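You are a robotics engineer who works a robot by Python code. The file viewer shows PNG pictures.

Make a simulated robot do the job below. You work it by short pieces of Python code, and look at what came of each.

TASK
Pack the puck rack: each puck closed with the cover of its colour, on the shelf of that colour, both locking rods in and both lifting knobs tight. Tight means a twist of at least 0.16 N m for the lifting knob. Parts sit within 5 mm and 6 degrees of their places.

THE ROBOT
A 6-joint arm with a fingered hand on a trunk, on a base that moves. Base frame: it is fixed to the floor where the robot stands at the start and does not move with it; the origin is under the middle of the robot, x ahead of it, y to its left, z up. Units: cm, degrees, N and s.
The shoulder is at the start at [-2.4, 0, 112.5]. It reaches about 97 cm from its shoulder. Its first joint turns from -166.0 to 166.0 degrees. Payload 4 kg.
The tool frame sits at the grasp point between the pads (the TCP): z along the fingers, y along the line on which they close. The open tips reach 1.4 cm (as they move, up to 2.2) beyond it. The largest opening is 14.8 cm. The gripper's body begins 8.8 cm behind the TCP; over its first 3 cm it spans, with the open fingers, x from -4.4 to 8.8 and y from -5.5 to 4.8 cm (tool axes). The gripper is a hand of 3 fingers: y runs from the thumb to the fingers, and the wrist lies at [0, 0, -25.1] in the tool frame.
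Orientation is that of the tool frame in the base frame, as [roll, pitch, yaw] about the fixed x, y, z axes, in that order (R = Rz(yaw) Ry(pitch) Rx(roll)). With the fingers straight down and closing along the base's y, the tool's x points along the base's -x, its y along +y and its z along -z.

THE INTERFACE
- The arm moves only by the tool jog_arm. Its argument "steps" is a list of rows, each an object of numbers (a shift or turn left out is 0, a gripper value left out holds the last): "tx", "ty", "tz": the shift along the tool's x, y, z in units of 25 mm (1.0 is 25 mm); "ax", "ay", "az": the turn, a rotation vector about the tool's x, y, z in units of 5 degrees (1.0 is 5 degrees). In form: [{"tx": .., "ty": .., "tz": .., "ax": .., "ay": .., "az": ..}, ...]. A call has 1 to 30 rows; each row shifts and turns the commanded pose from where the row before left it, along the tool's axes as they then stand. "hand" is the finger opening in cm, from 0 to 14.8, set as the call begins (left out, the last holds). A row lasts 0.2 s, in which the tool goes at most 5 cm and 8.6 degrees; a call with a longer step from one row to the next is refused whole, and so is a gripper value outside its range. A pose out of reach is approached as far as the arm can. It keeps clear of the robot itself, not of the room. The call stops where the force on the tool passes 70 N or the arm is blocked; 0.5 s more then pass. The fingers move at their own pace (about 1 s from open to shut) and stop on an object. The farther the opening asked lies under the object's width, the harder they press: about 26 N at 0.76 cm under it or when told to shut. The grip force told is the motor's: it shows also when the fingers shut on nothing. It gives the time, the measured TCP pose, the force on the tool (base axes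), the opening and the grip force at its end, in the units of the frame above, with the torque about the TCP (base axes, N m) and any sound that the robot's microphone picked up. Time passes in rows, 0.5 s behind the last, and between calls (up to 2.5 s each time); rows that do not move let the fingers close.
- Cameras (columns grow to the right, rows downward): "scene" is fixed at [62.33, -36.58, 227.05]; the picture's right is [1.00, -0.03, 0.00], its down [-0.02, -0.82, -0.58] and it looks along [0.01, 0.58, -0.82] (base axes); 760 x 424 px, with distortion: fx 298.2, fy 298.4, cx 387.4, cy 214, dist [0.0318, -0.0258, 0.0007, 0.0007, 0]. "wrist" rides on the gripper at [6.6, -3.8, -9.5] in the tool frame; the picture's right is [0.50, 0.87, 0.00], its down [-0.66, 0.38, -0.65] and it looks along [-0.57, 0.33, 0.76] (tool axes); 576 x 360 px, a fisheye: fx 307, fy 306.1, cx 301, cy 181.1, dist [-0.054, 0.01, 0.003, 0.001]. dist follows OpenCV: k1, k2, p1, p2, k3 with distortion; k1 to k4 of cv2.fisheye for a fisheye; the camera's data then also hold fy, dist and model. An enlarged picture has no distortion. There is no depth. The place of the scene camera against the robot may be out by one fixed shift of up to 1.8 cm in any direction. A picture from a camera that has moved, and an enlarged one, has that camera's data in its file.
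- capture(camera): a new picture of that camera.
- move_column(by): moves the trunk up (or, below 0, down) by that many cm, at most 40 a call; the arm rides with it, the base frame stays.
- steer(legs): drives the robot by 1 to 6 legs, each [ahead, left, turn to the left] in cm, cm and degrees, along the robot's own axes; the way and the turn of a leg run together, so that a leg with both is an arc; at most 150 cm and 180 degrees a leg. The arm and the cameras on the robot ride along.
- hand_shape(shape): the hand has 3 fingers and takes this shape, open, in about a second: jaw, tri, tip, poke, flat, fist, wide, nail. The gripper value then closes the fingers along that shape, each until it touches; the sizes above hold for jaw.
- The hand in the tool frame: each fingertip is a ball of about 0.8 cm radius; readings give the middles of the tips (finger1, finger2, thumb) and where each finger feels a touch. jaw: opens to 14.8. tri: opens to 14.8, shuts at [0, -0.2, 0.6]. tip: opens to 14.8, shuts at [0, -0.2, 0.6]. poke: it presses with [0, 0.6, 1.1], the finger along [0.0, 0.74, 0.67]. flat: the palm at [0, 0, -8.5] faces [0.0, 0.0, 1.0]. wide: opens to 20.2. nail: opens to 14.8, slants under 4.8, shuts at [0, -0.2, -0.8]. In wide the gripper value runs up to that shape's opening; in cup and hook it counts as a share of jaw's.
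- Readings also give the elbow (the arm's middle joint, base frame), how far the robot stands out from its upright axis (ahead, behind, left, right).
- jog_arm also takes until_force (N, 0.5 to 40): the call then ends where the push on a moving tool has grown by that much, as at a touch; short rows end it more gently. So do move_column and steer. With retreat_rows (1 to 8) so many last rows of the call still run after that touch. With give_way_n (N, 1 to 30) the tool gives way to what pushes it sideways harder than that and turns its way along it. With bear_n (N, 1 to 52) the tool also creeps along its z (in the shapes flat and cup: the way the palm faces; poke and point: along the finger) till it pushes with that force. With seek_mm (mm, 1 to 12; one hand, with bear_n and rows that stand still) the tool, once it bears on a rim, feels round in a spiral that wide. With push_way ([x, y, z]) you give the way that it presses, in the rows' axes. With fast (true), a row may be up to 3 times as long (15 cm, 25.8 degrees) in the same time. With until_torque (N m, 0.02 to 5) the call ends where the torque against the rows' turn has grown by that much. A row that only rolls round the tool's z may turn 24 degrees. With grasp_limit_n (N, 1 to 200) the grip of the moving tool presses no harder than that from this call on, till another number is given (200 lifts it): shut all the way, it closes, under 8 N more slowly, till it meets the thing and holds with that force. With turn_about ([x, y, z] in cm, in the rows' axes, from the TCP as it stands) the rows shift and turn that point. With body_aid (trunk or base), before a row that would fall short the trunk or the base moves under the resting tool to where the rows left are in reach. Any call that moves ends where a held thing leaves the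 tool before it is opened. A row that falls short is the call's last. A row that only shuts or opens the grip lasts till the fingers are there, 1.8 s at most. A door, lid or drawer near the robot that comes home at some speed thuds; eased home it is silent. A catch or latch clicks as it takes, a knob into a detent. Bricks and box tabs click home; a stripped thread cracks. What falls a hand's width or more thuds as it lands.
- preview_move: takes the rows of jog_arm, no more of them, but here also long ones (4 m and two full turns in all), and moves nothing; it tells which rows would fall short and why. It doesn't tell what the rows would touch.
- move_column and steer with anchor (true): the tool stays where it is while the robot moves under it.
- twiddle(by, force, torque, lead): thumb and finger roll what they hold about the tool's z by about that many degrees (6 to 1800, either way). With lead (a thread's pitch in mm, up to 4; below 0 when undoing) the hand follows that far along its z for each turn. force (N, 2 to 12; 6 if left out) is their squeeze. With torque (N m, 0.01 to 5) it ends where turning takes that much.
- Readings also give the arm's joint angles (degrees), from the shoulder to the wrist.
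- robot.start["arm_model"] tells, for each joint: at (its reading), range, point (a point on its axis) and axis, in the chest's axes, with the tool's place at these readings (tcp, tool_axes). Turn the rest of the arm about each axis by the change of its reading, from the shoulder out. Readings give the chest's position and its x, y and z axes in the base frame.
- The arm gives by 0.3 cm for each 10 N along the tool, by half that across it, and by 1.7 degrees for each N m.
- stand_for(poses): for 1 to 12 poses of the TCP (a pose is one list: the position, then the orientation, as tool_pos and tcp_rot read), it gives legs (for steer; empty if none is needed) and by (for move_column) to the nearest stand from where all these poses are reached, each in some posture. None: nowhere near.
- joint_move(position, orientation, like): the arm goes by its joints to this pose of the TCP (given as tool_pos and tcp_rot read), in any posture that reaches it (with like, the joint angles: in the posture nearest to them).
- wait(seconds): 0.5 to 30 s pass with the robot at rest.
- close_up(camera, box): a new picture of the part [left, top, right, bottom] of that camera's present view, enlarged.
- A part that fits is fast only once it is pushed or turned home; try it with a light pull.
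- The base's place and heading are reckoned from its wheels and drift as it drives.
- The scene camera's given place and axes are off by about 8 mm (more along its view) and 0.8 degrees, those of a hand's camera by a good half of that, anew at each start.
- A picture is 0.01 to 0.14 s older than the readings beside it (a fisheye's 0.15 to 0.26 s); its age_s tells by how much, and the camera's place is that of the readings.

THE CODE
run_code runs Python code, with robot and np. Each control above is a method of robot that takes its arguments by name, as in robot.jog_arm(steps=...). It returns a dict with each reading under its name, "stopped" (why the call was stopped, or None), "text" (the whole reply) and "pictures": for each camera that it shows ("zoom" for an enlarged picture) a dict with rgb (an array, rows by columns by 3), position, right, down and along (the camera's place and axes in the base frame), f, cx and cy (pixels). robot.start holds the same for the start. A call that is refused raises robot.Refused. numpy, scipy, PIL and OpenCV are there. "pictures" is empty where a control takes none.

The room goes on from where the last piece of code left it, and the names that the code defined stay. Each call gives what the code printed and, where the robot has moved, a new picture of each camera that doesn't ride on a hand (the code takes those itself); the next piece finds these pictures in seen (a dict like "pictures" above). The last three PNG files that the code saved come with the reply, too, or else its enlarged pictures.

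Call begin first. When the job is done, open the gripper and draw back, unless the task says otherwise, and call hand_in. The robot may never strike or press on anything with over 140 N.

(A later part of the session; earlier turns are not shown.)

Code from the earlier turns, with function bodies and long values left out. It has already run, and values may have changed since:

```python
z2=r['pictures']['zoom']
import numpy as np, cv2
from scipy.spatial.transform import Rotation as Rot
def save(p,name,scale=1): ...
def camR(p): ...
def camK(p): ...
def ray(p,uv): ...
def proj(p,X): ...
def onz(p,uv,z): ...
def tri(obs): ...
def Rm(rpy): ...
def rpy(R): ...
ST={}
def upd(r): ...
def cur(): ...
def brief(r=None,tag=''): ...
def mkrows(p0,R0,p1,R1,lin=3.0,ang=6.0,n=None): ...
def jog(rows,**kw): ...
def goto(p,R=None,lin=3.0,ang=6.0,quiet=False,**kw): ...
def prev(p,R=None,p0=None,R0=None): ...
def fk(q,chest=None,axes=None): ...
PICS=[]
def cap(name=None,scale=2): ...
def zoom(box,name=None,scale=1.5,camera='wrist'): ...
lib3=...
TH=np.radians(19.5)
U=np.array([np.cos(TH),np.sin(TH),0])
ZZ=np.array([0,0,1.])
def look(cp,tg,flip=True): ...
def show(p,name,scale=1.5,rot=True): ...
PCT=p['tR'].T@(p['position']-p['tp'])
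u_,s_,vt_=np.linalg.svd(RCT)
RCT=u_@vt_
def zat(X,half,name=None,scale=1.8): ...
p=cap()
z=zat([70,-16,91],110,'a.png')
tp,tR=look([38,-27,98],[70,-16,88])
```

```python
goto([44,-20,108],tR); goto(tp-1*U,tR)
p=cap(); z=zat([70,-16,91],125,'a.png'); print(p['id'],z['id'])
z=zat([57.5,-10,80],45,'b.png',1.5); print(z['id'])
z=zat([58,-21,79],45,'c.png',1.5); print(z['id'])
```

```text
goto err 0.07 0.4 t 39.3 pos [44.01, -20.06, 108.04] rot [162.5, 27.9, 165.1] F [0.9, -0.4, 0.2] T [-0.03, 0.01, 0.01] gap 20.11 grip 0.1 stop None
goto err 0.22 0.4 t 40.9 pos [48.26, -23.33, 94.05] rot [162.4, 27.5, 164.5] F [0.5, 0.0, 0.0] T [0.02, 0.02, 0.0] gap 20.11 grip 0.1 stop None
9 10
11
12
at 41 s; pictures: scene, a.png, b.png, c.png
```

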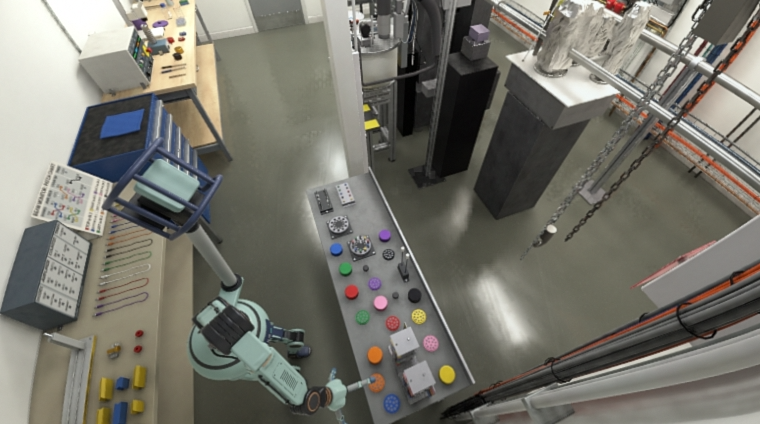

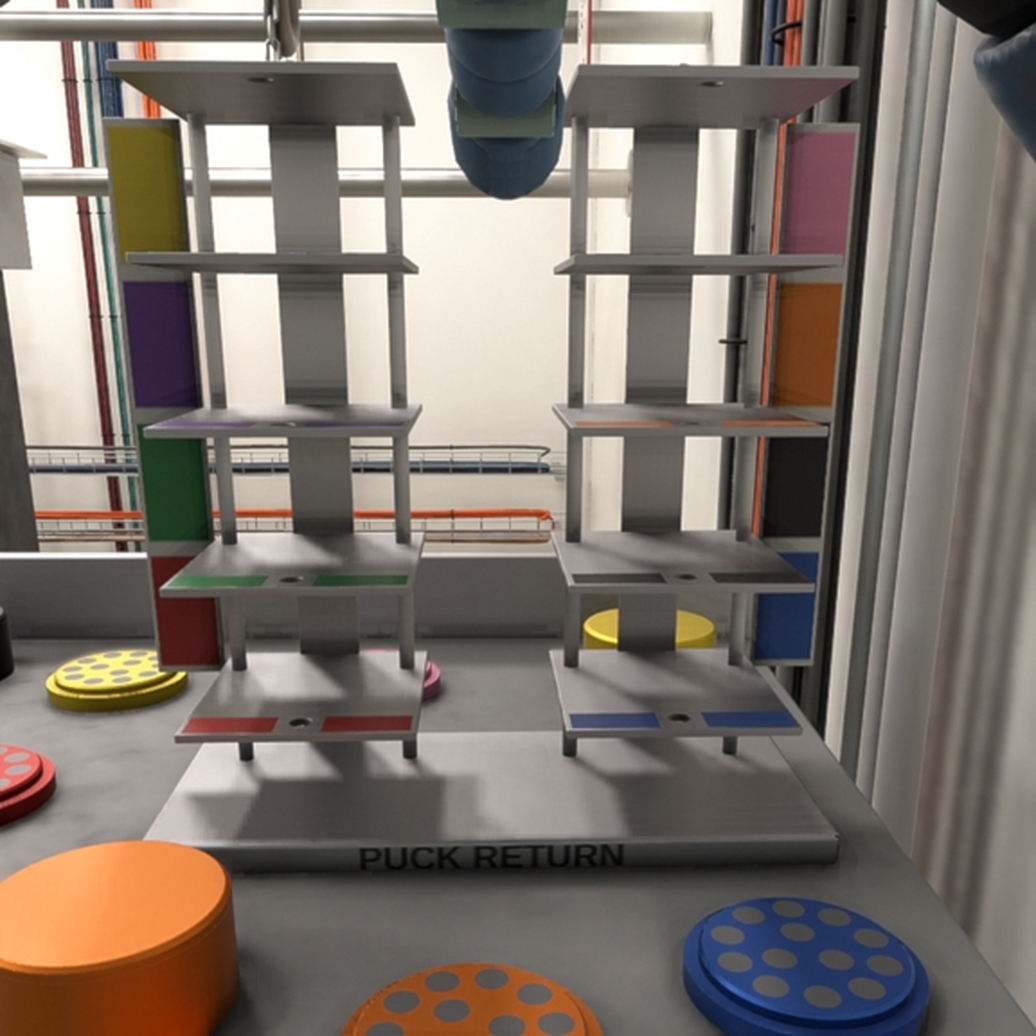

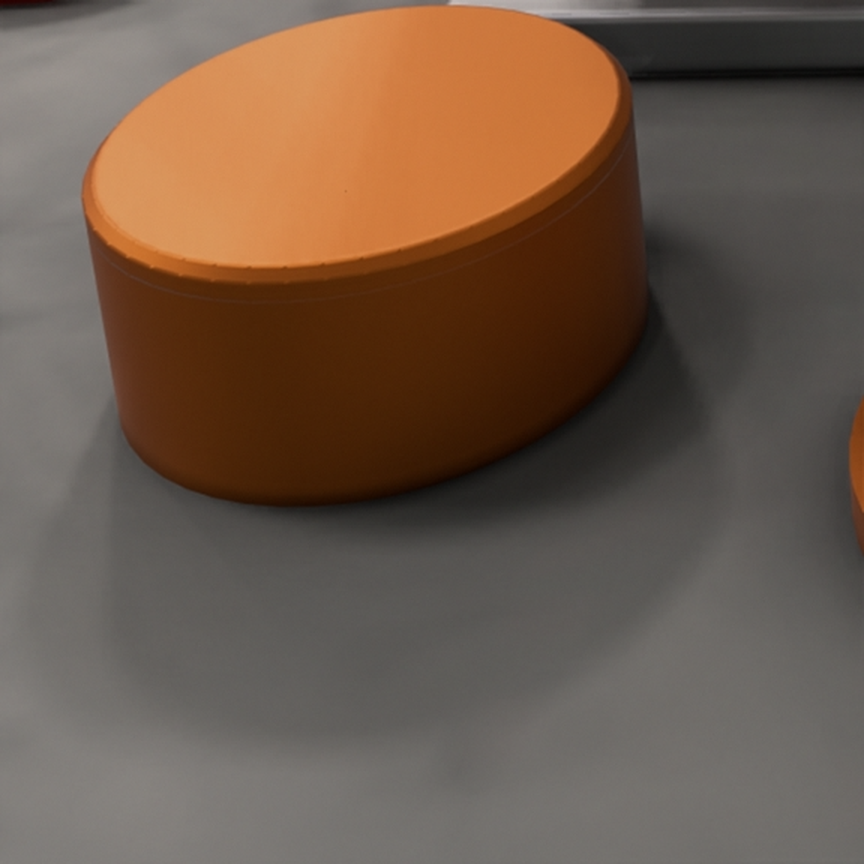

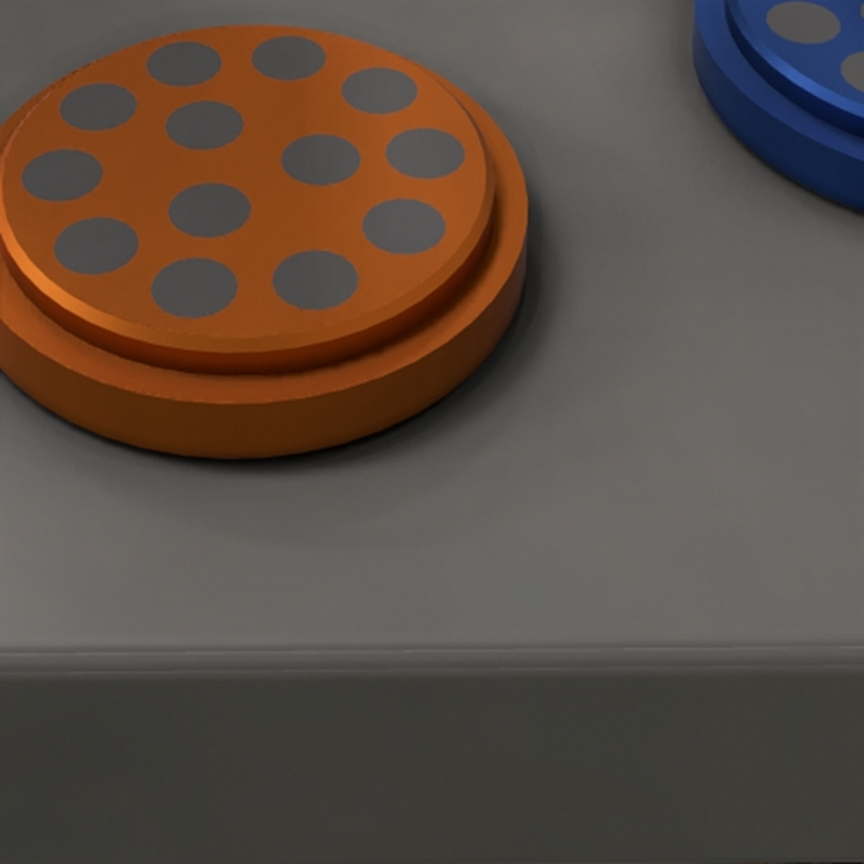

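```python
PUCK=dict(green=[51.3,7,79.3],red=[66,4,79.3],yellow=[78.7,7,79.3],pink=[83.2,-5.5,79.3],orange=[57.9,-21,79.3],blue=[64.3,-28.5,79.3],purple=[57,24,79.3],black=[64.5,41,79.3])
COV=dict(orange=[57.3,-10,81],yellow=[88.7,-18.5,81],red=[45.5,19.5,81],pink=[60.2,13.8,81],green=[41.7,31.5,81],blue=[36,44,81],purple=[63,52,81],black=[77,18,81])
print(onz(z2,np.array([(226,98),(568,5),(779,420)])/1.5,81))
def lastfish(): return PICS[[i for i,q in enumerate(PICS) if q.get('model')=='fisheye'][-1]]
def zobj(X,rad,tag):
    p=lastfish(); c=proj(p,X)[0]; d=np.linalg.norm(np.array(X)-p['position'])
    if (np.array(X)-p['position'])@p['along']<0.5*d: return None
    h=max(rad/d*307,12)
    if c[0]<h*0.8 or c[0]>576-h*0.8 or c[1]<h*0.8 or c[1]>360-h*0.8: return None
    z=zoom([max(0,c[0]-h),max(0,c[1]-h),min(576,c[0]+h),min(360,c[1]+h)]); z['tag']=tag; z['view']=p['id']
    return z
def survey():
    p=cap()
    for k,X in PUCK.items(): zobj(X,5.5,'puck_'+k)
    return p
survey()
goto([44,-20,112],tR)
views=[([44,-22,122],[62,-22,78]),([46,-2,118],[66,2,78]),([40,22,116],[58,24,78]),([35,40,120],[52,40,78])]
ims=[]
for cp,tg in views:
    tp,tR=look(cp,tg); print(tp,rpy(tR))
    goto(tp,tR); p=survey(); print(p['id'],ST['joint angles']); ims.append(cv2.rotate(p['rgb'],cv2.ROTATE_180))
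save(np.vstack([np.hstack(ims[:2]),np.hstack(ims[2:])]),'a.png',1.3)
```

```text
[[36.1  43.55 81.  ]
 [63.06 51.34 81.  ]
 [77.38 16.53 81.  ]]
goto err 0.17 0.4 t 42.8 pos [43.9, -19.97, 111.87] rot [162.1, 28.2, 164.6] F [0.2, 0.3, 0.1] T [-0.01, 0.02, 0.02] gap 20.11 grip 0.0 stop None
[ 48.34 -22.07 110.27] [-170.4   -16.12  148.74]
goto err 0.12 0.5 t 45.1 pos [48.25, -22.14, 110.3] rot [-169.9, -16.3, 148.7] F [-0.3, 0.2, -0.8] T [-0.01, -0.02, 0.01] gap 20.11 grip 0.2 stop None
22 [21.6, 36.0, 0.0, 58.7, -4.4, 95.9, -81.7]
[ 51.21  -1.03 106.67] [-172.93  -12.03  160.67]
goto err 0.23 0.5 t 47.1 pos [51.37, -0.94, 106.8] rot [-173.3, -11.9, 160.5] F [0.5, -0.4, -0.8] T [0.0, 0.04, 0.01] gap 20.11 grip 0.0 stop None
30 [0.0, 30.2, 0.0, 72.8, -2.5, 82.8, -70.6]
[ 44.97  22.48 104.53] [-172.12  -13.35  155.52]
goto err 0.18 0.4 t 49.4 pos [45.02, 22.32, 104.59] rot [-171.7, -13.3, 155.6] F [0.3, 0.2, 0.5] T [-0.02, -0.03, 0.01] gap 20.11 grip 0.1 stop None
39 [-24.2, 30.8, 0.0, 77.1, 1.4, 80.1, -42.5]
[ 39.3   39.93 108.25] [-170.28  -16.3   148.71]
goto err 0.41 0.5 t 51.2 pos [39.21, 40.29, 108.42] rot [-170.8, -16.2, 148.8] F [1.0, 0.1, 0.0] T [0.0, -0.04, 0.01] gap 20.11 grip 0.1 stop None
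48 [-40.6, 39.3, 0.0, 57.8, 7.4, 91.1, -20.1]
at 51 s; pictures: scene, a.png
```

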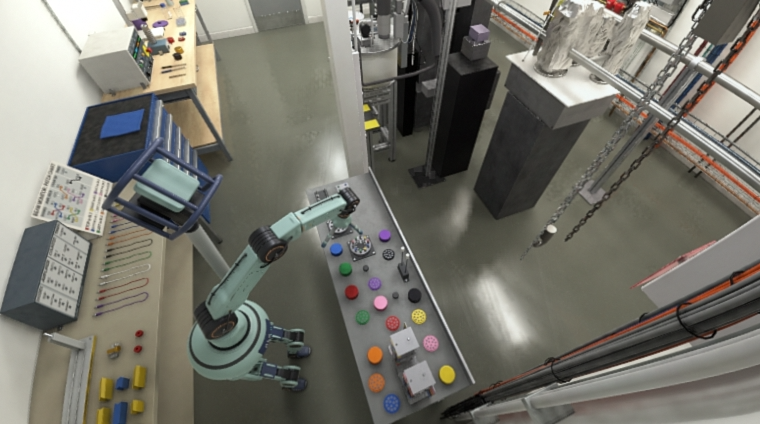

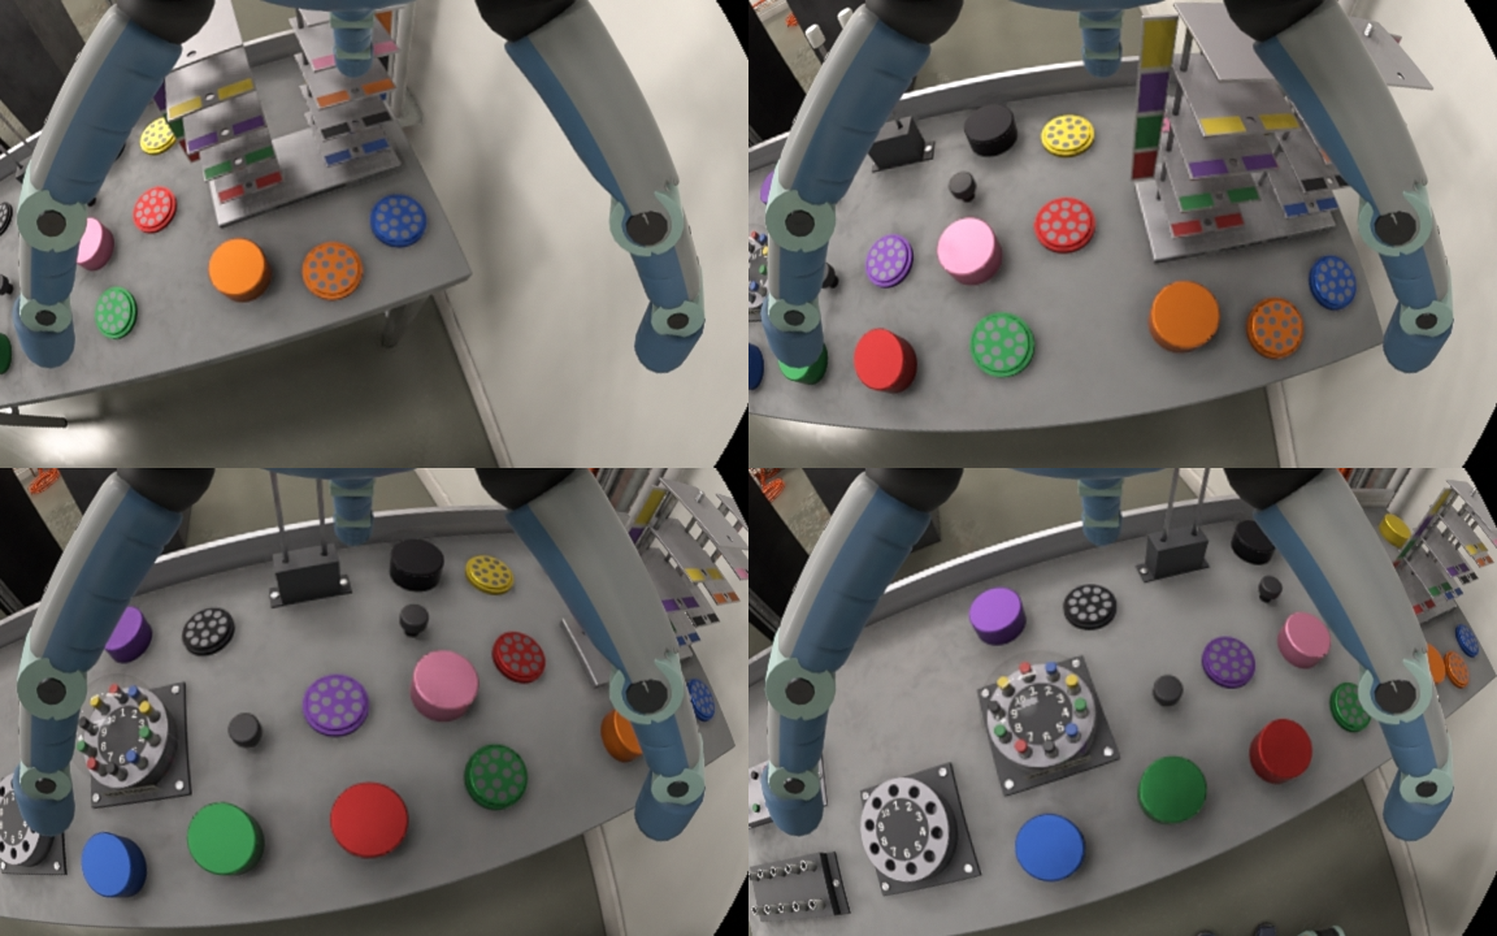

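```python
def Rdown(yaw):  # fingers straight down; yaw = 0 as at the start
    return Rot.from_euler('z',yaw,degrees=True).as_matrix()@np.diag([-1.,1,-1])
for pos,yaw in [([48,32,103],-90),([52,24,103],-140),([50,18,100],-70),([46,8,101],0),([48,4,103],50)]:
    goto(pos,Rdown(yaw)); p=survey(); print(p['id'],ST['joint angles'])
def dots(z,X,black=False):
    # rectify onto the boss plane
    n=400;S=10.0
    g=(np.arange(n)-(n-1)/2)*S/n
    xx,yy=np.meshgrid(g,g); P=np.stack([xx.ravel()+X[0],yy.ravel()+X[1],np.full(n*n,X[2])],1)
    uv=proj(z,P).astype(np.float32).reshape(n,n,2)
    im=cv2.remap(z['rgb'],uv[...,0],uv[...,1],cv2.INTER_LINEAR)
    f=cv2.GaussianBlur(im,(0,0),1.2).astype(float)
    if black: s=-f.mean(2)
    else: s=(f.max(2)-f.min(2))/(f.max(2)+5)*255
    best=[]
    lo,hi=np.percentile(s,[20,93]) if not black else np.percentile(s,[2,93])
    for fr in [0.5,0.4,0.6,0.3,0.7]:
        m=(s<lo+(hi-lo)*fr).astype(np.uint8)
        nn,lab,st,ce=cv2.connectedComponentsWithStats(m,connectivity=4)
        c=[]
        for i in range(1,nn):
            w_,h_,a=st[i,2],st[i,3],st[i,4]
            if 28<w_<55 and 28<h_<55 and abs(w_-h_)<7 and 0.7<a/(w_*h_)<0.86: c.append(ce[i])
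        if len(c)>len(best): best=c
        if len(best)==12: break
    if not len(best): return np.zeros((0,2)),im
    P=np.c_[(np.array(best)-(n-1)/2)*S/n+np.array(X[:2]),np.full(len(best),X[2])]
    return proj(z,P),im
OBS=[]
for z in PICS:
    if z.get('tag','').startswith('puck_'):
        k=z['tag'][5:]; uv,im=dots(z,PUCK[k],k=='black')
        if len(uv)==12:
            OBS.append((z,k,uv)); P=onz(z,uv,79.3); c=P.mean(0); rr=np.sort(np.linalg.norm(P-c,axis=1))
            print(z['view'],k,c,rr[:3].mean().round(3),rr[3:].mean().round(3))
```

```text
goto err 0.49 0.3 t 53.8 pos [47.99, 31.52, 102.89] rot [-179.8, 0.1, 89.8] F [0.3, 0.4, 0.1] T [-0.01, 0.0, 0.01] gap 20.11 grip 0.0 stop None
57 [-33.3, 32.8, 0.0, 75.8, -4.4, 65.2, 35.1]
goto err 0.19 0.4 t 56.1 pos [52.03, 24.19, 103.01] rot [-180.0, -0.4, 40.1] F [-0.8, 0.2, -0.3] T [-0.02, -0.01, 0.03] gap 20.11 grip 0.0 stop None
66 [-24.8, 32.0, 0.0, 76.2, -3.2, 64.5, 75.9]
goto err 0.27 0.2 t 58.9 pos [49.94, 17.78, 99.86] rot [-179.9, 0.1, 110.2] F [-0.3, -0.9, -0.5] T [0.0, -0.03, 0.02] gap 20.11 grip 0.1 stop None
73 [-19.6, 27.7, 0.0, 88.8, -3.1, 56.4, 1.0]
goto err 0.22 0.3 t 61.7 pos [46.11, 8.19, 100.98] rot [179.8, 0.1, -179.8] F [-0.4, -0.4, -0.3] T [0.0, -0.01, 0.0] gap 20.11 grip 0.0 stop None
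82 [-9.9, 18.4, 0.0, 102.6, -1.4, 51.4, -79.5]
goto err 0.18 0.5 t 63.9 pos [48.04, 3.84, 103.06] rot [179.7, -0.1, -130.4] F [0.3, -0.9, -0.3] T [0.01, -0.01, -0.03] gap 20.11 grip 0.0 stop None
90 [-4.6, 18.7, 0.0, 97.9, -0.7, 56.1, -134.6]
30 green [51.38  9.58 79.3 ] 0.926 2.169
30 red [66.19  6.43 79.3 ] 0.929 2.18
30 yellow [79.14  9.38 79.3 ] 0.933 2.19
30 orange [ 58.27 -18.53  79.3 ] 0.927 2.172
66 yellow [77.15  4.83 79.3 ] 0.949 2.227
66 orange [ 55.49 -23.11  79.3 ] 0.954 2.239
73 pink [85.54 -4.2  79.3 ] 0.954 2.237
82 yellow [79.53  9.29 79.3 ] 0.948 2.225
at 64 s; pictures: scene, 150_zoom.png, 151_zoom.png, 152_zoom.png
```

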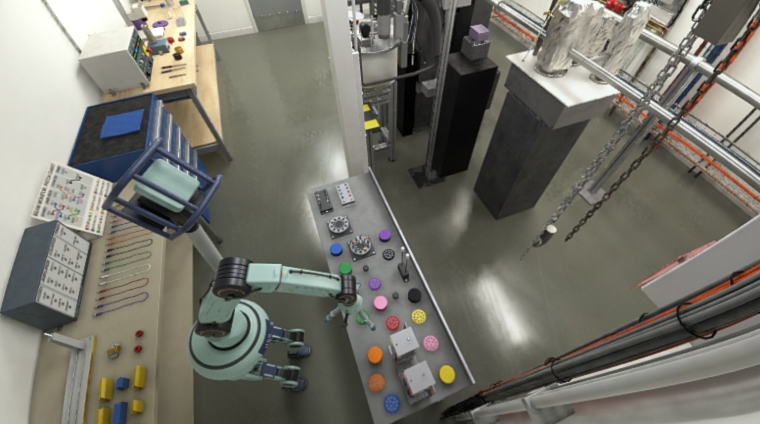

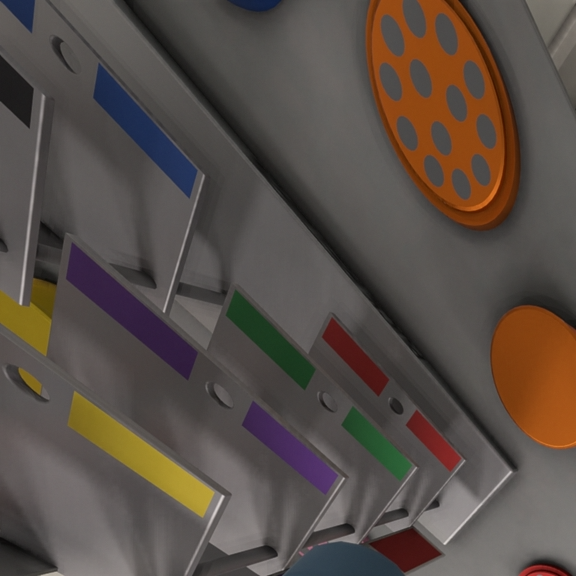

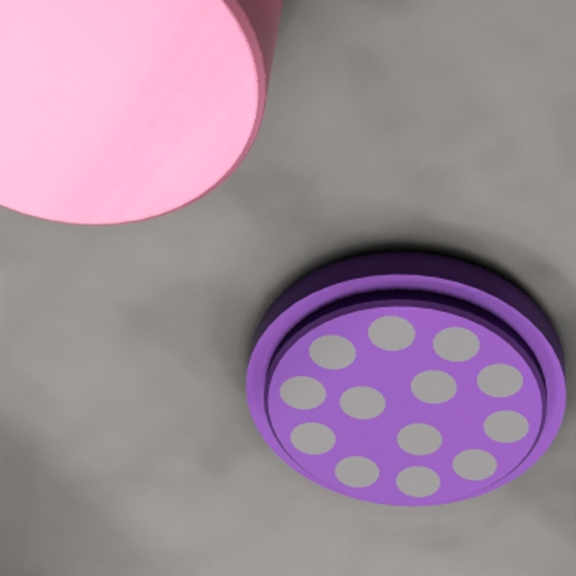

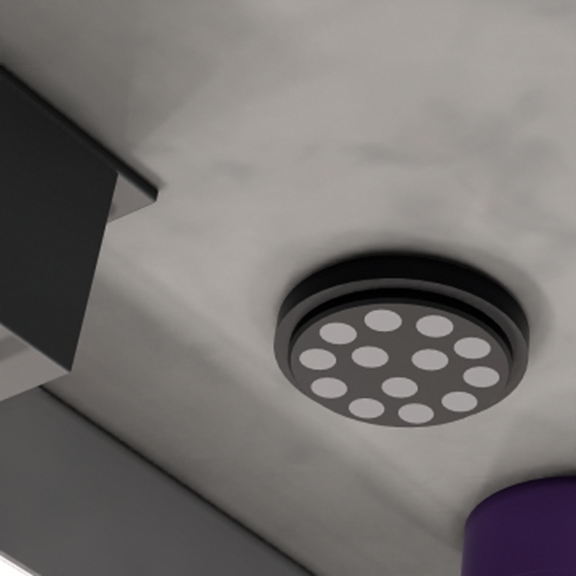

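```python
print(tri([(z,uv.mean(0)) for z,k,uv in OBS if k=='yellow'])); print(tri([(z,uv.mean(0)) for z,k,uv in OBS if k=='orange']))
def dots(z,X,black=False,S=16.0):
    n=int(S*40)
    g=(np.arange(n)-(n-1)/2)*S/n
    xx,yy=np.meshgrid(g,g); P=np.stack([xx.ravel()+X[0],yy.ravel()+X[1],np.full(n*n,X[2])],1)
    uv=proj(z,P).astype(np.float32).reshape(n,n,2)
    im=cv2.remap(z['rgb'],uv[...,0],uv[...,1],cv2.INTER_LINEAR,borderMode=cv2.BORDER_REPLICATE)
    f=cv2.GaussianBlur(im,(0,0),1.2).astype(float)
    if black: s=-f.mean(2)
    else: s=(f.max(2)-f.min(2))/(f.max(2)+5)*255
    res=[]
    for th in (np.arange(-200,-30,10) if black else np.arange(20,200,10)):
        m=(s<th).astype(np.uint8)
        nn,lab,st,ce=cv2.connectedComponentsWithStats(m,connectivity=4)
        c=[]
        for i in range(1,nn):
            w_,h_,a=st[i,2],st[i,3],st[i,4]
            if 30<w_<55 and 30<h_<55 and abs(w_-h_)<7 and 0.7<a/(w_*h_)<0.86: c.append(ce[i])
        c=np.array(c)
        if len(c)>=12:
            m0=np.median(c,0); c=c[np.linalg.norm(c-m0,axis=1)<120]
            if len(c)==12: res.append(c)
    if not len(res): return np.zeros((0,2)),im
    best=res[len(res)//2]
    P=np.c_[(np.array(best)-(n-1)/2)*S/n+np.array(X[:2]),np.full(len(best),X[2])]
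    return proj(z,P),im
ZP=tri([(z,uv.mean(0)) for z,k,uv in OBS if k=='yellow'])[0][2]
OBS=[]
for z in PICS:
    if z.get('tag','').startswith('puck_'):
        k=z['tag'][5:]; X=np.array(PUCK[k])+[0,1,0]; X[2]=ZP; uv,im=dots(z,X,k=='black')
        if len(uv)==12:
            OBS.append((z,k,uv)); P=onz(z,uv,ZP); c=P.mean(0); rr=np.sort(np.linalg.norm(P-c,axis=1))
            print(z['view'],k,c,rr[:3].mean().round(3),rr[3:].mean().round(3))
```

```text
(array([74.62,  8.26, 83.56]), array([0.72, 0.33, 0.53]))
(array([ 56.06, -16.34,  83.82]), array([0.77, 0.77]))
13 red [62.35  1.15 83.56] 0.794 1.86
30 red [63.94  5.78 83.56] 0.827 1.942
39 red [62.73  7.01 83.56] 1.151 1.956
39 yellow [73.96  9.59 83.56] 0.823 1.928
39 orange [ 61.   -22.02  83.56] 0.829 1.948
48 orange [ 61.   -20.61  83.56] 0.83 1.949
57 red [62.89  6.56 83.56] 0.836 1.96
57 orange [ 55.18 -15.78  83.56] 0.842 1.975
57 purple [55.33 25.02 83.56] 0.824 1.932
66 yellow [74.24  8.21 83.56] 0.827 1.943
66 orange [ 55.25 -16.33  83.56] 0.832 1.951
66 blue [ 60.78 -23.15  83.56] 0.833 1.955
73 orange [ 58.3  -15.1   83.56] 0.816 1.914
73 blue [ 64.49 -21.91  83.56] 0.818 1.921
82 yellow [73.91  8.74 83.56] 0.821 1.921
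at 64 s; pictures: none, as the robot has not moved
```

```python
for z,k,uv in OBS[:6]:
    p=PICS[z['view']]
    d=ray(z,uv.mean(0))[0]
    print(z['view'],k,{a:b for a,b in z.items() if a in('position','along','f','cx','cy')},z['rgb'].shape,p['position'],p['along'],proj(p,z['position']+d*30))
ims=[]
for vid in [30,39,57,66]:
    p=PICS[vid]; im=cv2.resize(p['rgb'],None,fx=1.4,fy=1.4,interpolation=cv2.INTER_CUBIC)
    for z,k,uv in OBS:
        if z['view']==vid:
            for q in proj(p,z['position']+ray(z,uv)*30): cv2.circle(im,tuple(int(round(a)) for a in (q+0.5)*1.4-0.5),1,(0,0,0),-1)
    for k,X in PUCK.items():
        q=proj(p,X)[0]; cv2.drawMarker(im,tuple(int(a) for a in q*1.4),(0,255,255),0,10); cv2.putText(im,k,tuple(int(a) for a in q*1.4),0,0.4,(0,255,255))
    ims.append(im)
save(np.vstack([np.hstack(ims[:2]),np.hstack(ims[2:])]),'a.png',1)
```

```text
13 red {'position': array([ 37.29, -27.18,  98.22]), 'along': array([ 0.91,  0.31, -0.29]), 'f': 1763.7, 'cx': -606.9, 'cy': 629.0} (576, 576, 3) [ 37.29 -27.18  98.22] [ 0.91  0.31 -0.29] [[446.91 145.5 ]]
30 red {'position': array([ 46.34,  -2.24, 117.93]), 'along': array([ 0.45,  0.09, -0.89]), 'f': 2148.7, 'cx': 183.6, 'cy': 263.3} (576, 576, 3) [ 46.34  -2.24 117.93] [ 0.45  0.09 -0.89] [[334.38 189.2 ]]
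39 red {'position': array([ 40.13,  21.74, 116.08]), 'along': array([ 0.42,  0.04, -0.91]), 'f': 1887.6, 'cx': 1203.2, 'cy': 23.4} (576, 576, 3) [ 40.13  21.74 116.08] [ 0.42  0.04 -0.91] [[174.47 217.5 ]]
39 yellow {'position': array([ 40.13,  21.74, 116.08]), 'along': array([ 0.42,  0.04, -0.91]), 'f': 2110.1, 'cx': 1129.2, 'cy': -486.2} (576, 576, 3) [ 40.13  21.74 116.08] [ 0.42  0.04 -0.91] [[198.61 280.2 ]]
39 orange {'position': array([ 40.13,  21.74, 116.08]), 'along': array([ 0.42,  0.04, -0.91]), 'f': 1152.1, 'cx': 1648.0, 'cy': 432.7} (576, 576, 3) [ 40.13  21.74 116.08] [ 0.42  0.04 -0.91] [[ 34.79 182.77]]
48 orange {'position': array([ 35.03,  40.03, 120.05]), 'along': array([ 0.38,  0.01, -0.93]), 'f': 1225.5, 'cx': 1975.8, 'cy': 123.3} (576, 576, 3) [ 35.03  40.03 120.05] [ 0.38  0.01 -0.93] [[ 20.45 227.99]]
at 64 s; pictures: a.png
```

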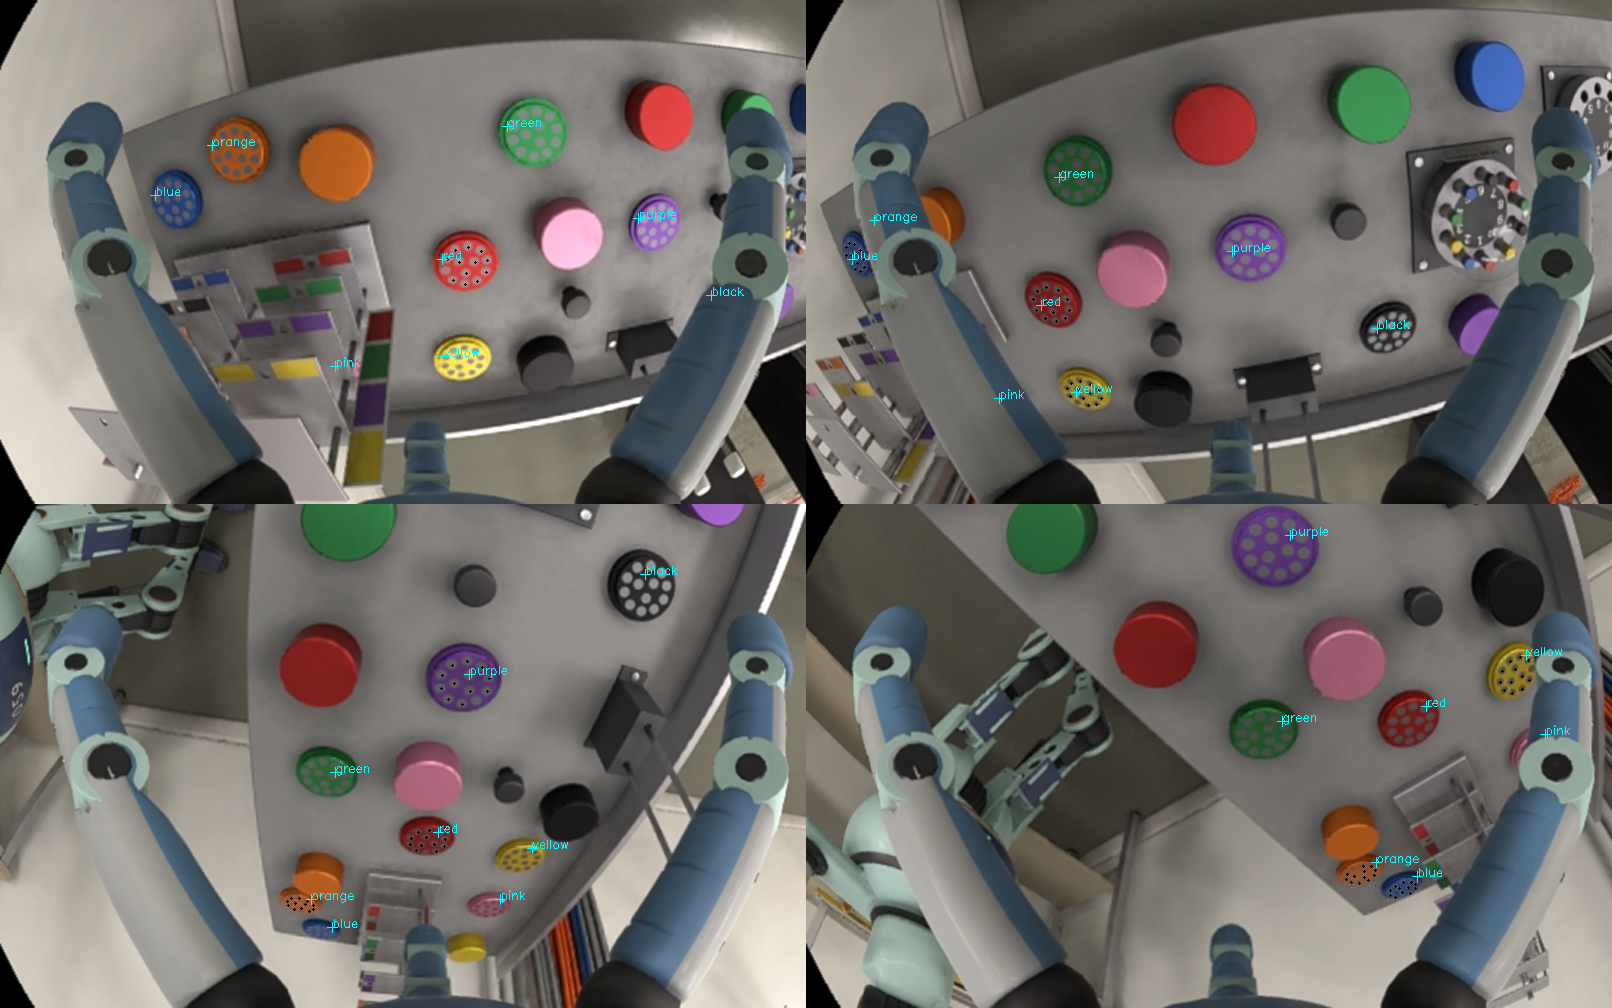

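```python
from scipy.optimize import least_squares
PUCK=dict(green=[50.3,9,82.3],red=[64.2,6,82.3],yellow=[75.8,8.5,82.3],pink=[80,-2.5,82.3],orange=[56.5,-17,82.3],blue=[62.5,-24,82.3],purple=[55.7,24.8,82.3],black=[63,40,82.3])
OBS=[]
for z in PICS:
    if z.get('tag','').startswith('puck_'):
        k=z['tag'][5:]; X=np.array(PUCK[k]); uv,im=dots(z,X,k=='black',11)
        if len(uv)==12:
            P=onz(z,uv,82.3); c=P.mean(0); rr=np.sort(np.linalg.norm(P-c,axis=1))
            ok=np.linalg.norm(c-X)<3.5 and rr[3:].std()<0.08 and rr[:3].std()<0.06
            if ok: OBS.append((z,k,uv))
            print(z['view'],k,c,rr[:3].mean().round(3),rr[3:].mean().round(3),ok)
        else: print(z['view'],k,'-',end='; ')
```

```text
13 green -; 13 red [64.51  3.6  82.3 ] 0.861 2.021 False
13 yellow -; 13 pink -; 13 orange [ 56.9  -19.41  82.3 ] 0.854 2.003 False
13 blue -; 13 purple -; 13 black -; 22 green -; 22 red -; 22 yellow -; 22 pink -; 22 orange -; 22 blue -; 22 purple -; 30 green -; 30 red -; 30 yellow -; 30 pink -; 30 orange [ 57.3  -16.94  82.3 ] 0.855 2.005 False
30 blue -; 30 purple -; 30 black -; 39 green -; 39 red -; 39 yellow [75.28  9.12 82.3 ] 0.855 2.004 False
39 pink -; 39 orange -; 39 blue -; 39 purple -; 39 black -; 48 green -; 48 red -; 48 yellow -; 48 pink -; 48 orange -; 48 blue [ 61.89 -22.44  82.3 ] 0.858 2.015 False
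48 purple -; 48 black -; 57 green -; 57 red [63.71  5.18 82.3 ] 0.872 2.046 False
57 yellow -; 57 pink -; 57 orange [ 55.66 -18.14  82.3 ] 0.88 2.061 False
57 blue -; 57 purple [55.82 24.45 82.3 ] 0.859 2.016 False
57 black -; 66 green -; 66 red [63.07  4.85 82.3 ] 0.864 2.027 False
66 yellow [75.1   7.21 82.3 ] 0.863 2.027 False
66 pink -; 66 orange [ 55.26 -18.07  82.3 ] 0.867 2.035 False
66 blue [ 61.05 -25.51  82.3 ] 0.87 2.04 False
73 green -; 73 red -; 73 yellow -; 73 pink [81.45 -1.52 82.3 ] 0.859 2.016 False
73 orange [ 58.99 -16.94  82.3 ] 0.855 2.007 False
73 blue -; 73 purple -; 73 black -; 82 green -; 82 red -; 82 yellow [75.53  8.95 82.3 ] 0.858 2.01 False
82 pink -; 82 orange -; 82 purple -; 82 black -; 90 green -; 90 red [63.53  6.04 82.3 ] 0.859 2.016 False
90 yellow -; 90 pink -; 90 purple -; 90 black -;
at 64 s; pictures: none, as the robot has not moved
```

```python
goto([46,12,103],Rdown(0)); p1=cap()
upd(robot.wait(seconds=1)); p2=cap(); brief()
upd(robot.wait(seconds=1)); p3=cap(); brief()
for p in (p1,p2,p3): print(p['position'],p['along'],p['age_s'])
g=lambda p: cv2.cvtColor(p['rgb'],cv2.COLOR_RGB2GRAY).astype(np.float32)[40:280,150:450]
print(cv2.phaseCorrelate(g(p1),g(p2)),cv2.phaseCorrelate(g(p2),g(p3)))
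ims=[]
for z in PICS:
    if z.get('view') in (30,39) and z.get('tag','').startswith('puck_'):
        k=z['tag'][5:]; uv,im=dots(z,np.array(PUCK[k]),k=='black',11); ims.append(cv2.resize(im,(300,300)))
save(np.vstack([np.hstack(ims[:4]),np.hstack(ims[4:8]),np.hstack(ims[8:12]),np.hstack(ims[12:16])]),'a.png')
```

```text
goto err 0.15 0.5 t 66.1 pos [45.91, 12.12, 103.0] rot [-179.5, 0.1, -180.0] F [1.0, 0.1, 0.5] T [-0.05, 0.01, 0.0] gap 20.11 grip 0.1 stop None
 t 67.1 pos [45.93, 12.07, 103.01] rot [-179.5, 0.1, -179.9] F [0.4, 0.3, 0.7] T [-0.02, 0.02, -0.01] gap 20.11 grip 0.0 stop None
 t 68.1 pos [45.93, 12.07, 103.01] rot [-179.5, 0.1, -179.9] F [-0.3, 0.1, 0.1] T [-0.01, 0.0, -0.02] gap 20.11 grip 0.1 stop None
[ 39.13   8.41 112.55] [ 0.57  0.32 -0.76] 0.237
[ 39.19   8.38 112.64] [ 0.57  0.32 -0.76] 0.234
[ 39.19   8.38 112.64] [ 0.57  0.32 -0.76] 0.231
((0.5148896198263913, -0.24916903570253623), 0.40693841722276475) ((0.006971078807026743, -0.011140277922990549), 0.99709376695421)
at 68 s; pictures: scene, a.png
```

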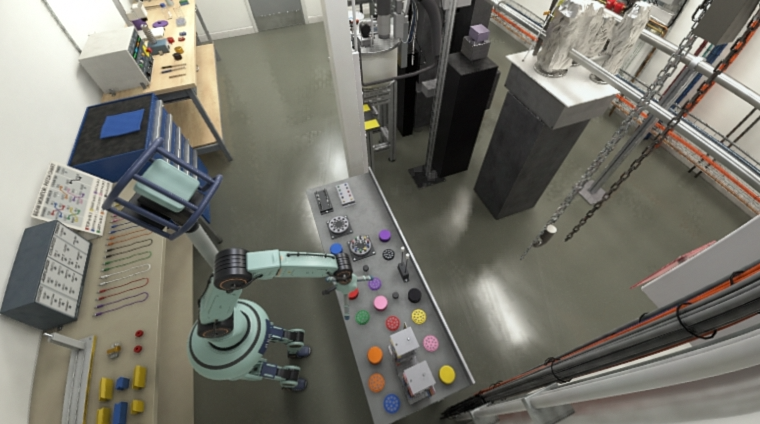

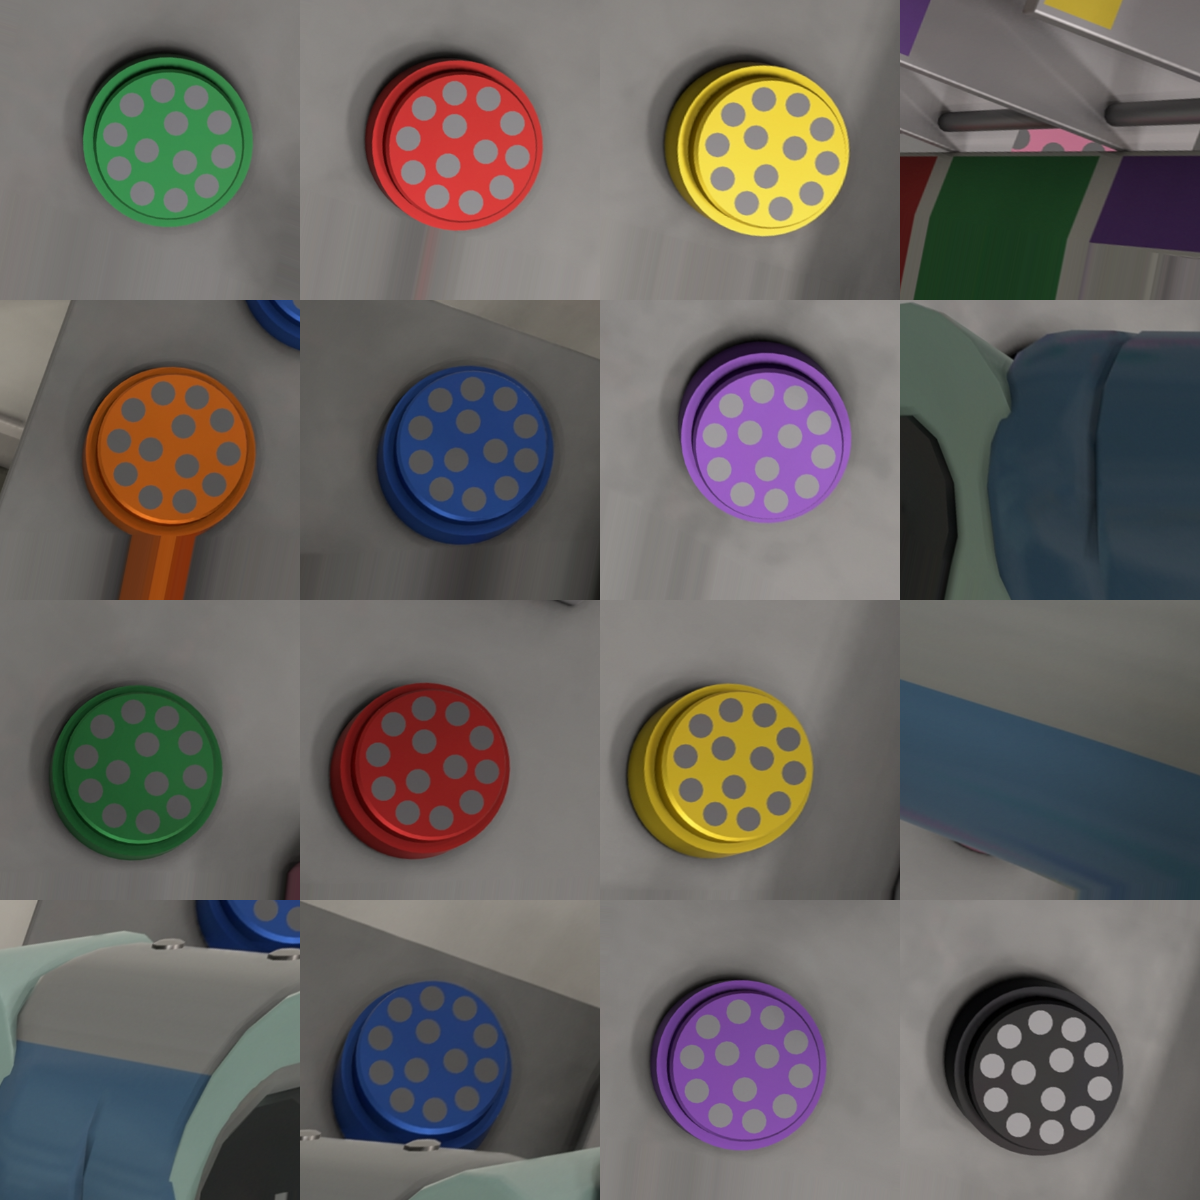

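```python
lib4=r'''
def cap(name=None,scale=2,wait=0.8):
    if wait: upd(robot.wait(seconds=wait))
    r=robot.capture(camera='wrist'); p=r['pictures']['wrist']
    p['tp'],p['tR']=cur(); p['id']=len(PICS); p['q']=ST['joint angles']; PICS.append(p)
    if name: show(p,name,scale)
    return p
def dots(z,X,black=False,S=11.0):
    n=int(S*40)
    g=(np.arange(n)-(n-1)/2)*S/n
    xx,yy=np.meshgrid(g,g); P=np.stack([xx.ravel()+X[0],yy.ravel()+X[1],np.full(n*n,X[2])],1)
    uv=proj(z,P).astype(np.float32).reshape(n,n,2)
    im=cv2.remap(z['rgb'],uv[...,0],uv[...,1],cv2.INTER_LINEAR,borderMode=cv2.BORDER_REPLICATE)
    f=cv2.GaussianBlur(im,(0,0),1.2).astype(float)
    if black: s=-f.mean(2)
    else: s=(f.max(2)-f.min(2))/(f.max(2)+5)*255
    res=[]
    for th in (np.arange(-200,-30,10) if black else np.arange(20,200,10)):
        m=(s<th).astype(np.uint8)
        nn,lab,st,ce=cv2.connectedComponentsWithStats(m,connectivity=4)
        c=[]
        for i in range(1,nn):
            w_,h_,a=st[i,2],st[i,3],st[i,4]
            if 26<w_<50 and 26<h_<50 and abs(w_-h_)<7 and 0.68<a/(w_*h_)<0.86: c.append(ce[i])
        c=np.array(c)
        if len(c)>=13:
            m0=np.median(c,0); c=c[np.linalg.norm(c-m0,axis=1)<120]
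            if len(c)==13: res.append(c)
    if not len(res): return np.zeros((0,2)),im
    best=res[len(res)//2]
    P=np.c_[(np.array(best)-(n-1)/2)*S/n+np.array(X[:2]),np.full(len(best),X[2])]
    return proj(z,P),im
'''
exec(lib4)
OBS=[]
def survey2():
    n0=len(PICS); p=survey()
    for z in PICS[n0+1:]:
        k=z['tag'][5:]; X=np.array(PUCK[k]); uv,im=dots(z,X,k=='black',11)
        if len(uv)==13:
            P=onz(z,uv,X[2]); c=P.mean(0); rr=np.sort(np.linalg.norm(P-c,axis=1))
            if np.linalg.norm(c-X)<3.5: OBS.append((z,k,uv)); print('   ',z['view'],k,c,rr[:3].mean().round(3),rr[3:].mean().round(3),rr[3:].std().round(3))
    return p
survey2()
for pos,yaw in [([48,4,103],50),([50,18,100],-70),([52,24,103],-140),([48,32,103],-60)]:
    goto(pos,Rdown(yaw),quiet=True); survey2()
for cp,tg in [([35,40,120],[52,40,78]),([40,22,116],[58,24,78]),([42,2,118],[62,2,78])]:
    goto(*look(cp,tg),quiet=True); survey2()
goto(*look([36,2,120],[70,-16,92]),quiet=True); survey2(); R1=zat([68,-14,93],110,'a.png'); print(R1['id'])
goto(*look([38,-26,116],[70,-16,92]),quiet=True); survey2(); R2=zat([68,-14,93],110,'b.png'); print(R2['id'])
goto(*look([36,-27,101],[70,-16,90]),quiet=True); survey2(); R3=zat([68,-14,93],125,'c.png'); print(R3['id'])
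```

```text
100 green [50.39  9.24 82.3 ] 0.85 2.031 0.002
    100 red [64.1   6.21 82.3 ] 0.853 2.037 0.003
    100 yellow [76.14  8.86 82.3 ] 0.856 2.044 0.005
    100 orange [ 56.58 -16.79  82.3 ] 0.848 2.024 0.005
    100 purple [55.95 25.13 82.3 ] 0.854 2.041 0.003
    100 black [63.28 41.03 82.3 ] 0.858 2.051 0.006
    108 green [49.84  8.84 82.3 ] 0.848 2.027 0.001
    108 red [63.48  5.8  82.3 ] 0.849 2.03 0.002
    108 yellow [75.41  8.43 82.3 ] 0.85 2.03 0.002
    108 purple [55.37 24.69 82.3 ] 0.851 2.033 0.002
    108 black [62.64 40.5  82.3 ] 0.853 2.038 0.003
    115 green [50.62  8.71 82.3 ] 0.845 2.018 0.002
    115 red [64.23  5.68 82.3 ] 0.847 2.023 0.003
    115 yellow [76.12  8.3  82.3 ] 0.848 2.025 0.002
    115 pink [80.28 -3.11 82.3 ] 0.848 2.027 0.003
    115 orange [ 56.85 -17.26  82.3 ] 0.847 2.023 0.003
    115 blue [ 62.78 -24.42  82.3 ] 0.847 2.025 0.003
    115 purple [56.07 24.43 82.3 ] 0.844 2.016 0.001
    115 black [63.23 40.07 82.3 ] 0.844 2.016 0.002
    124 green [49.89  8.48 82.3 ] 0.853 2.035 0.002
    124 red [63.55  5.48 82.3 ] 0.849 2.03 0.002
    124 orange [ 56.13 -17.67  82.3 ] 0.853 2.036 0.003
    124 blue [ 62.09 -24.86  82.3 ] 0.851 2.036 0.003
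    131 green [50.63  9.33 82.3 ] 0.853 2.038 0.003
    131 red [64.34  6.24 82.3 ] 0.854 2.037 0.004
    131 yellow [76.37  8.86 82.3 ] 0.857 2.044 0.004
    131 pink [80.57 -2.68 82.3 ] 0.857 2.047 0.005
    131 purple [56.15 25.19 82.3 ] 0.851 2.036 0.002
    131 black [63.39 40.97 82.3 ] 0.853 2.036 0.002
    140 orange [ 56.24 -16.35  82.3 ] 0.861 2.057 0.005
    140 blue [ 62.26 -23.68  82.3 ] 0.861 2.059 0.006
    140 purple [55.49 26.02 82.3 ] 0.855 2.043 0.002
    140 black [62.75 41.85 82.3 ] 0.854 2.04 0.002
    149 green [50.28  9.34 82.3 ] 0.848 2.027 0.001
    149 red [63.94  6.27 82.3 ] 0.849 2.029 0.002
    149 yellow [75.91  8.91 82.3 ] 0.852 2.036 0.003
    149 blue [ 62.47 -23.99  82.3 ] 0.851 2.033 0.003
    149 purple [55.79 25.13 82.3 ] 0.848 2.026 0.001
    149 black [63.01 40.84 82.3 ] 0.848 2.024 0.002
    158 green [50.58  8.23 82.3 ] 0.85 2.032 0.001
    158 red [64.29  5.17 82.3 ] 0.852 2.036 0.002
    158 yellow [76.29  7.82 82.3 ] 0.855 2.041 0.002
    158 orange [ 56.83 -17.94  82.3 ] 0.855 2.041 0.003
    158 blue [ 62.8  -25.18  82.3 ] 0.855 2.042 0.003
    158 purple [56.11 24.07 82.3 ] 0.851 2.034 0.002
    167 red [64.82  4.58 82.3 ] 0.866 2.069 0.002
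    167 yellow [77.01  7.29 82.3 ] 0.867 2.072 0.002
    167 orange [ 57.26 -18.89  82.3 ] 0.867 2.07 0.002
    167 blue [ 63.31 -26.2   82.3 ] 0.867 2.069 0.002
173
    174 green [51.09  7.78 82.3 ] 0.868 2.073 0.003
    174 red [65.02  4.67 82.3 ] 0.868 2.073 0.003
    174 orange [ 57.36 -18.84  82.3 ] 0.865 2.065 0.002
    174 blue [ 63.39 -26.14  82.3 ] 0.864 2.063 0.002
183
    184 red [64.83  4.48 82.3 ] 0.865 2.069 0.007
    184 orange [ 57.18 -18.96  82.3 ] 0.859 2.053 0.004
    184 blue [ 63.14 -26.2   82.3 ] 0.857 2.045 0.005
193
at 100 s; pictures: scene, a.png, b.png, c.png
```

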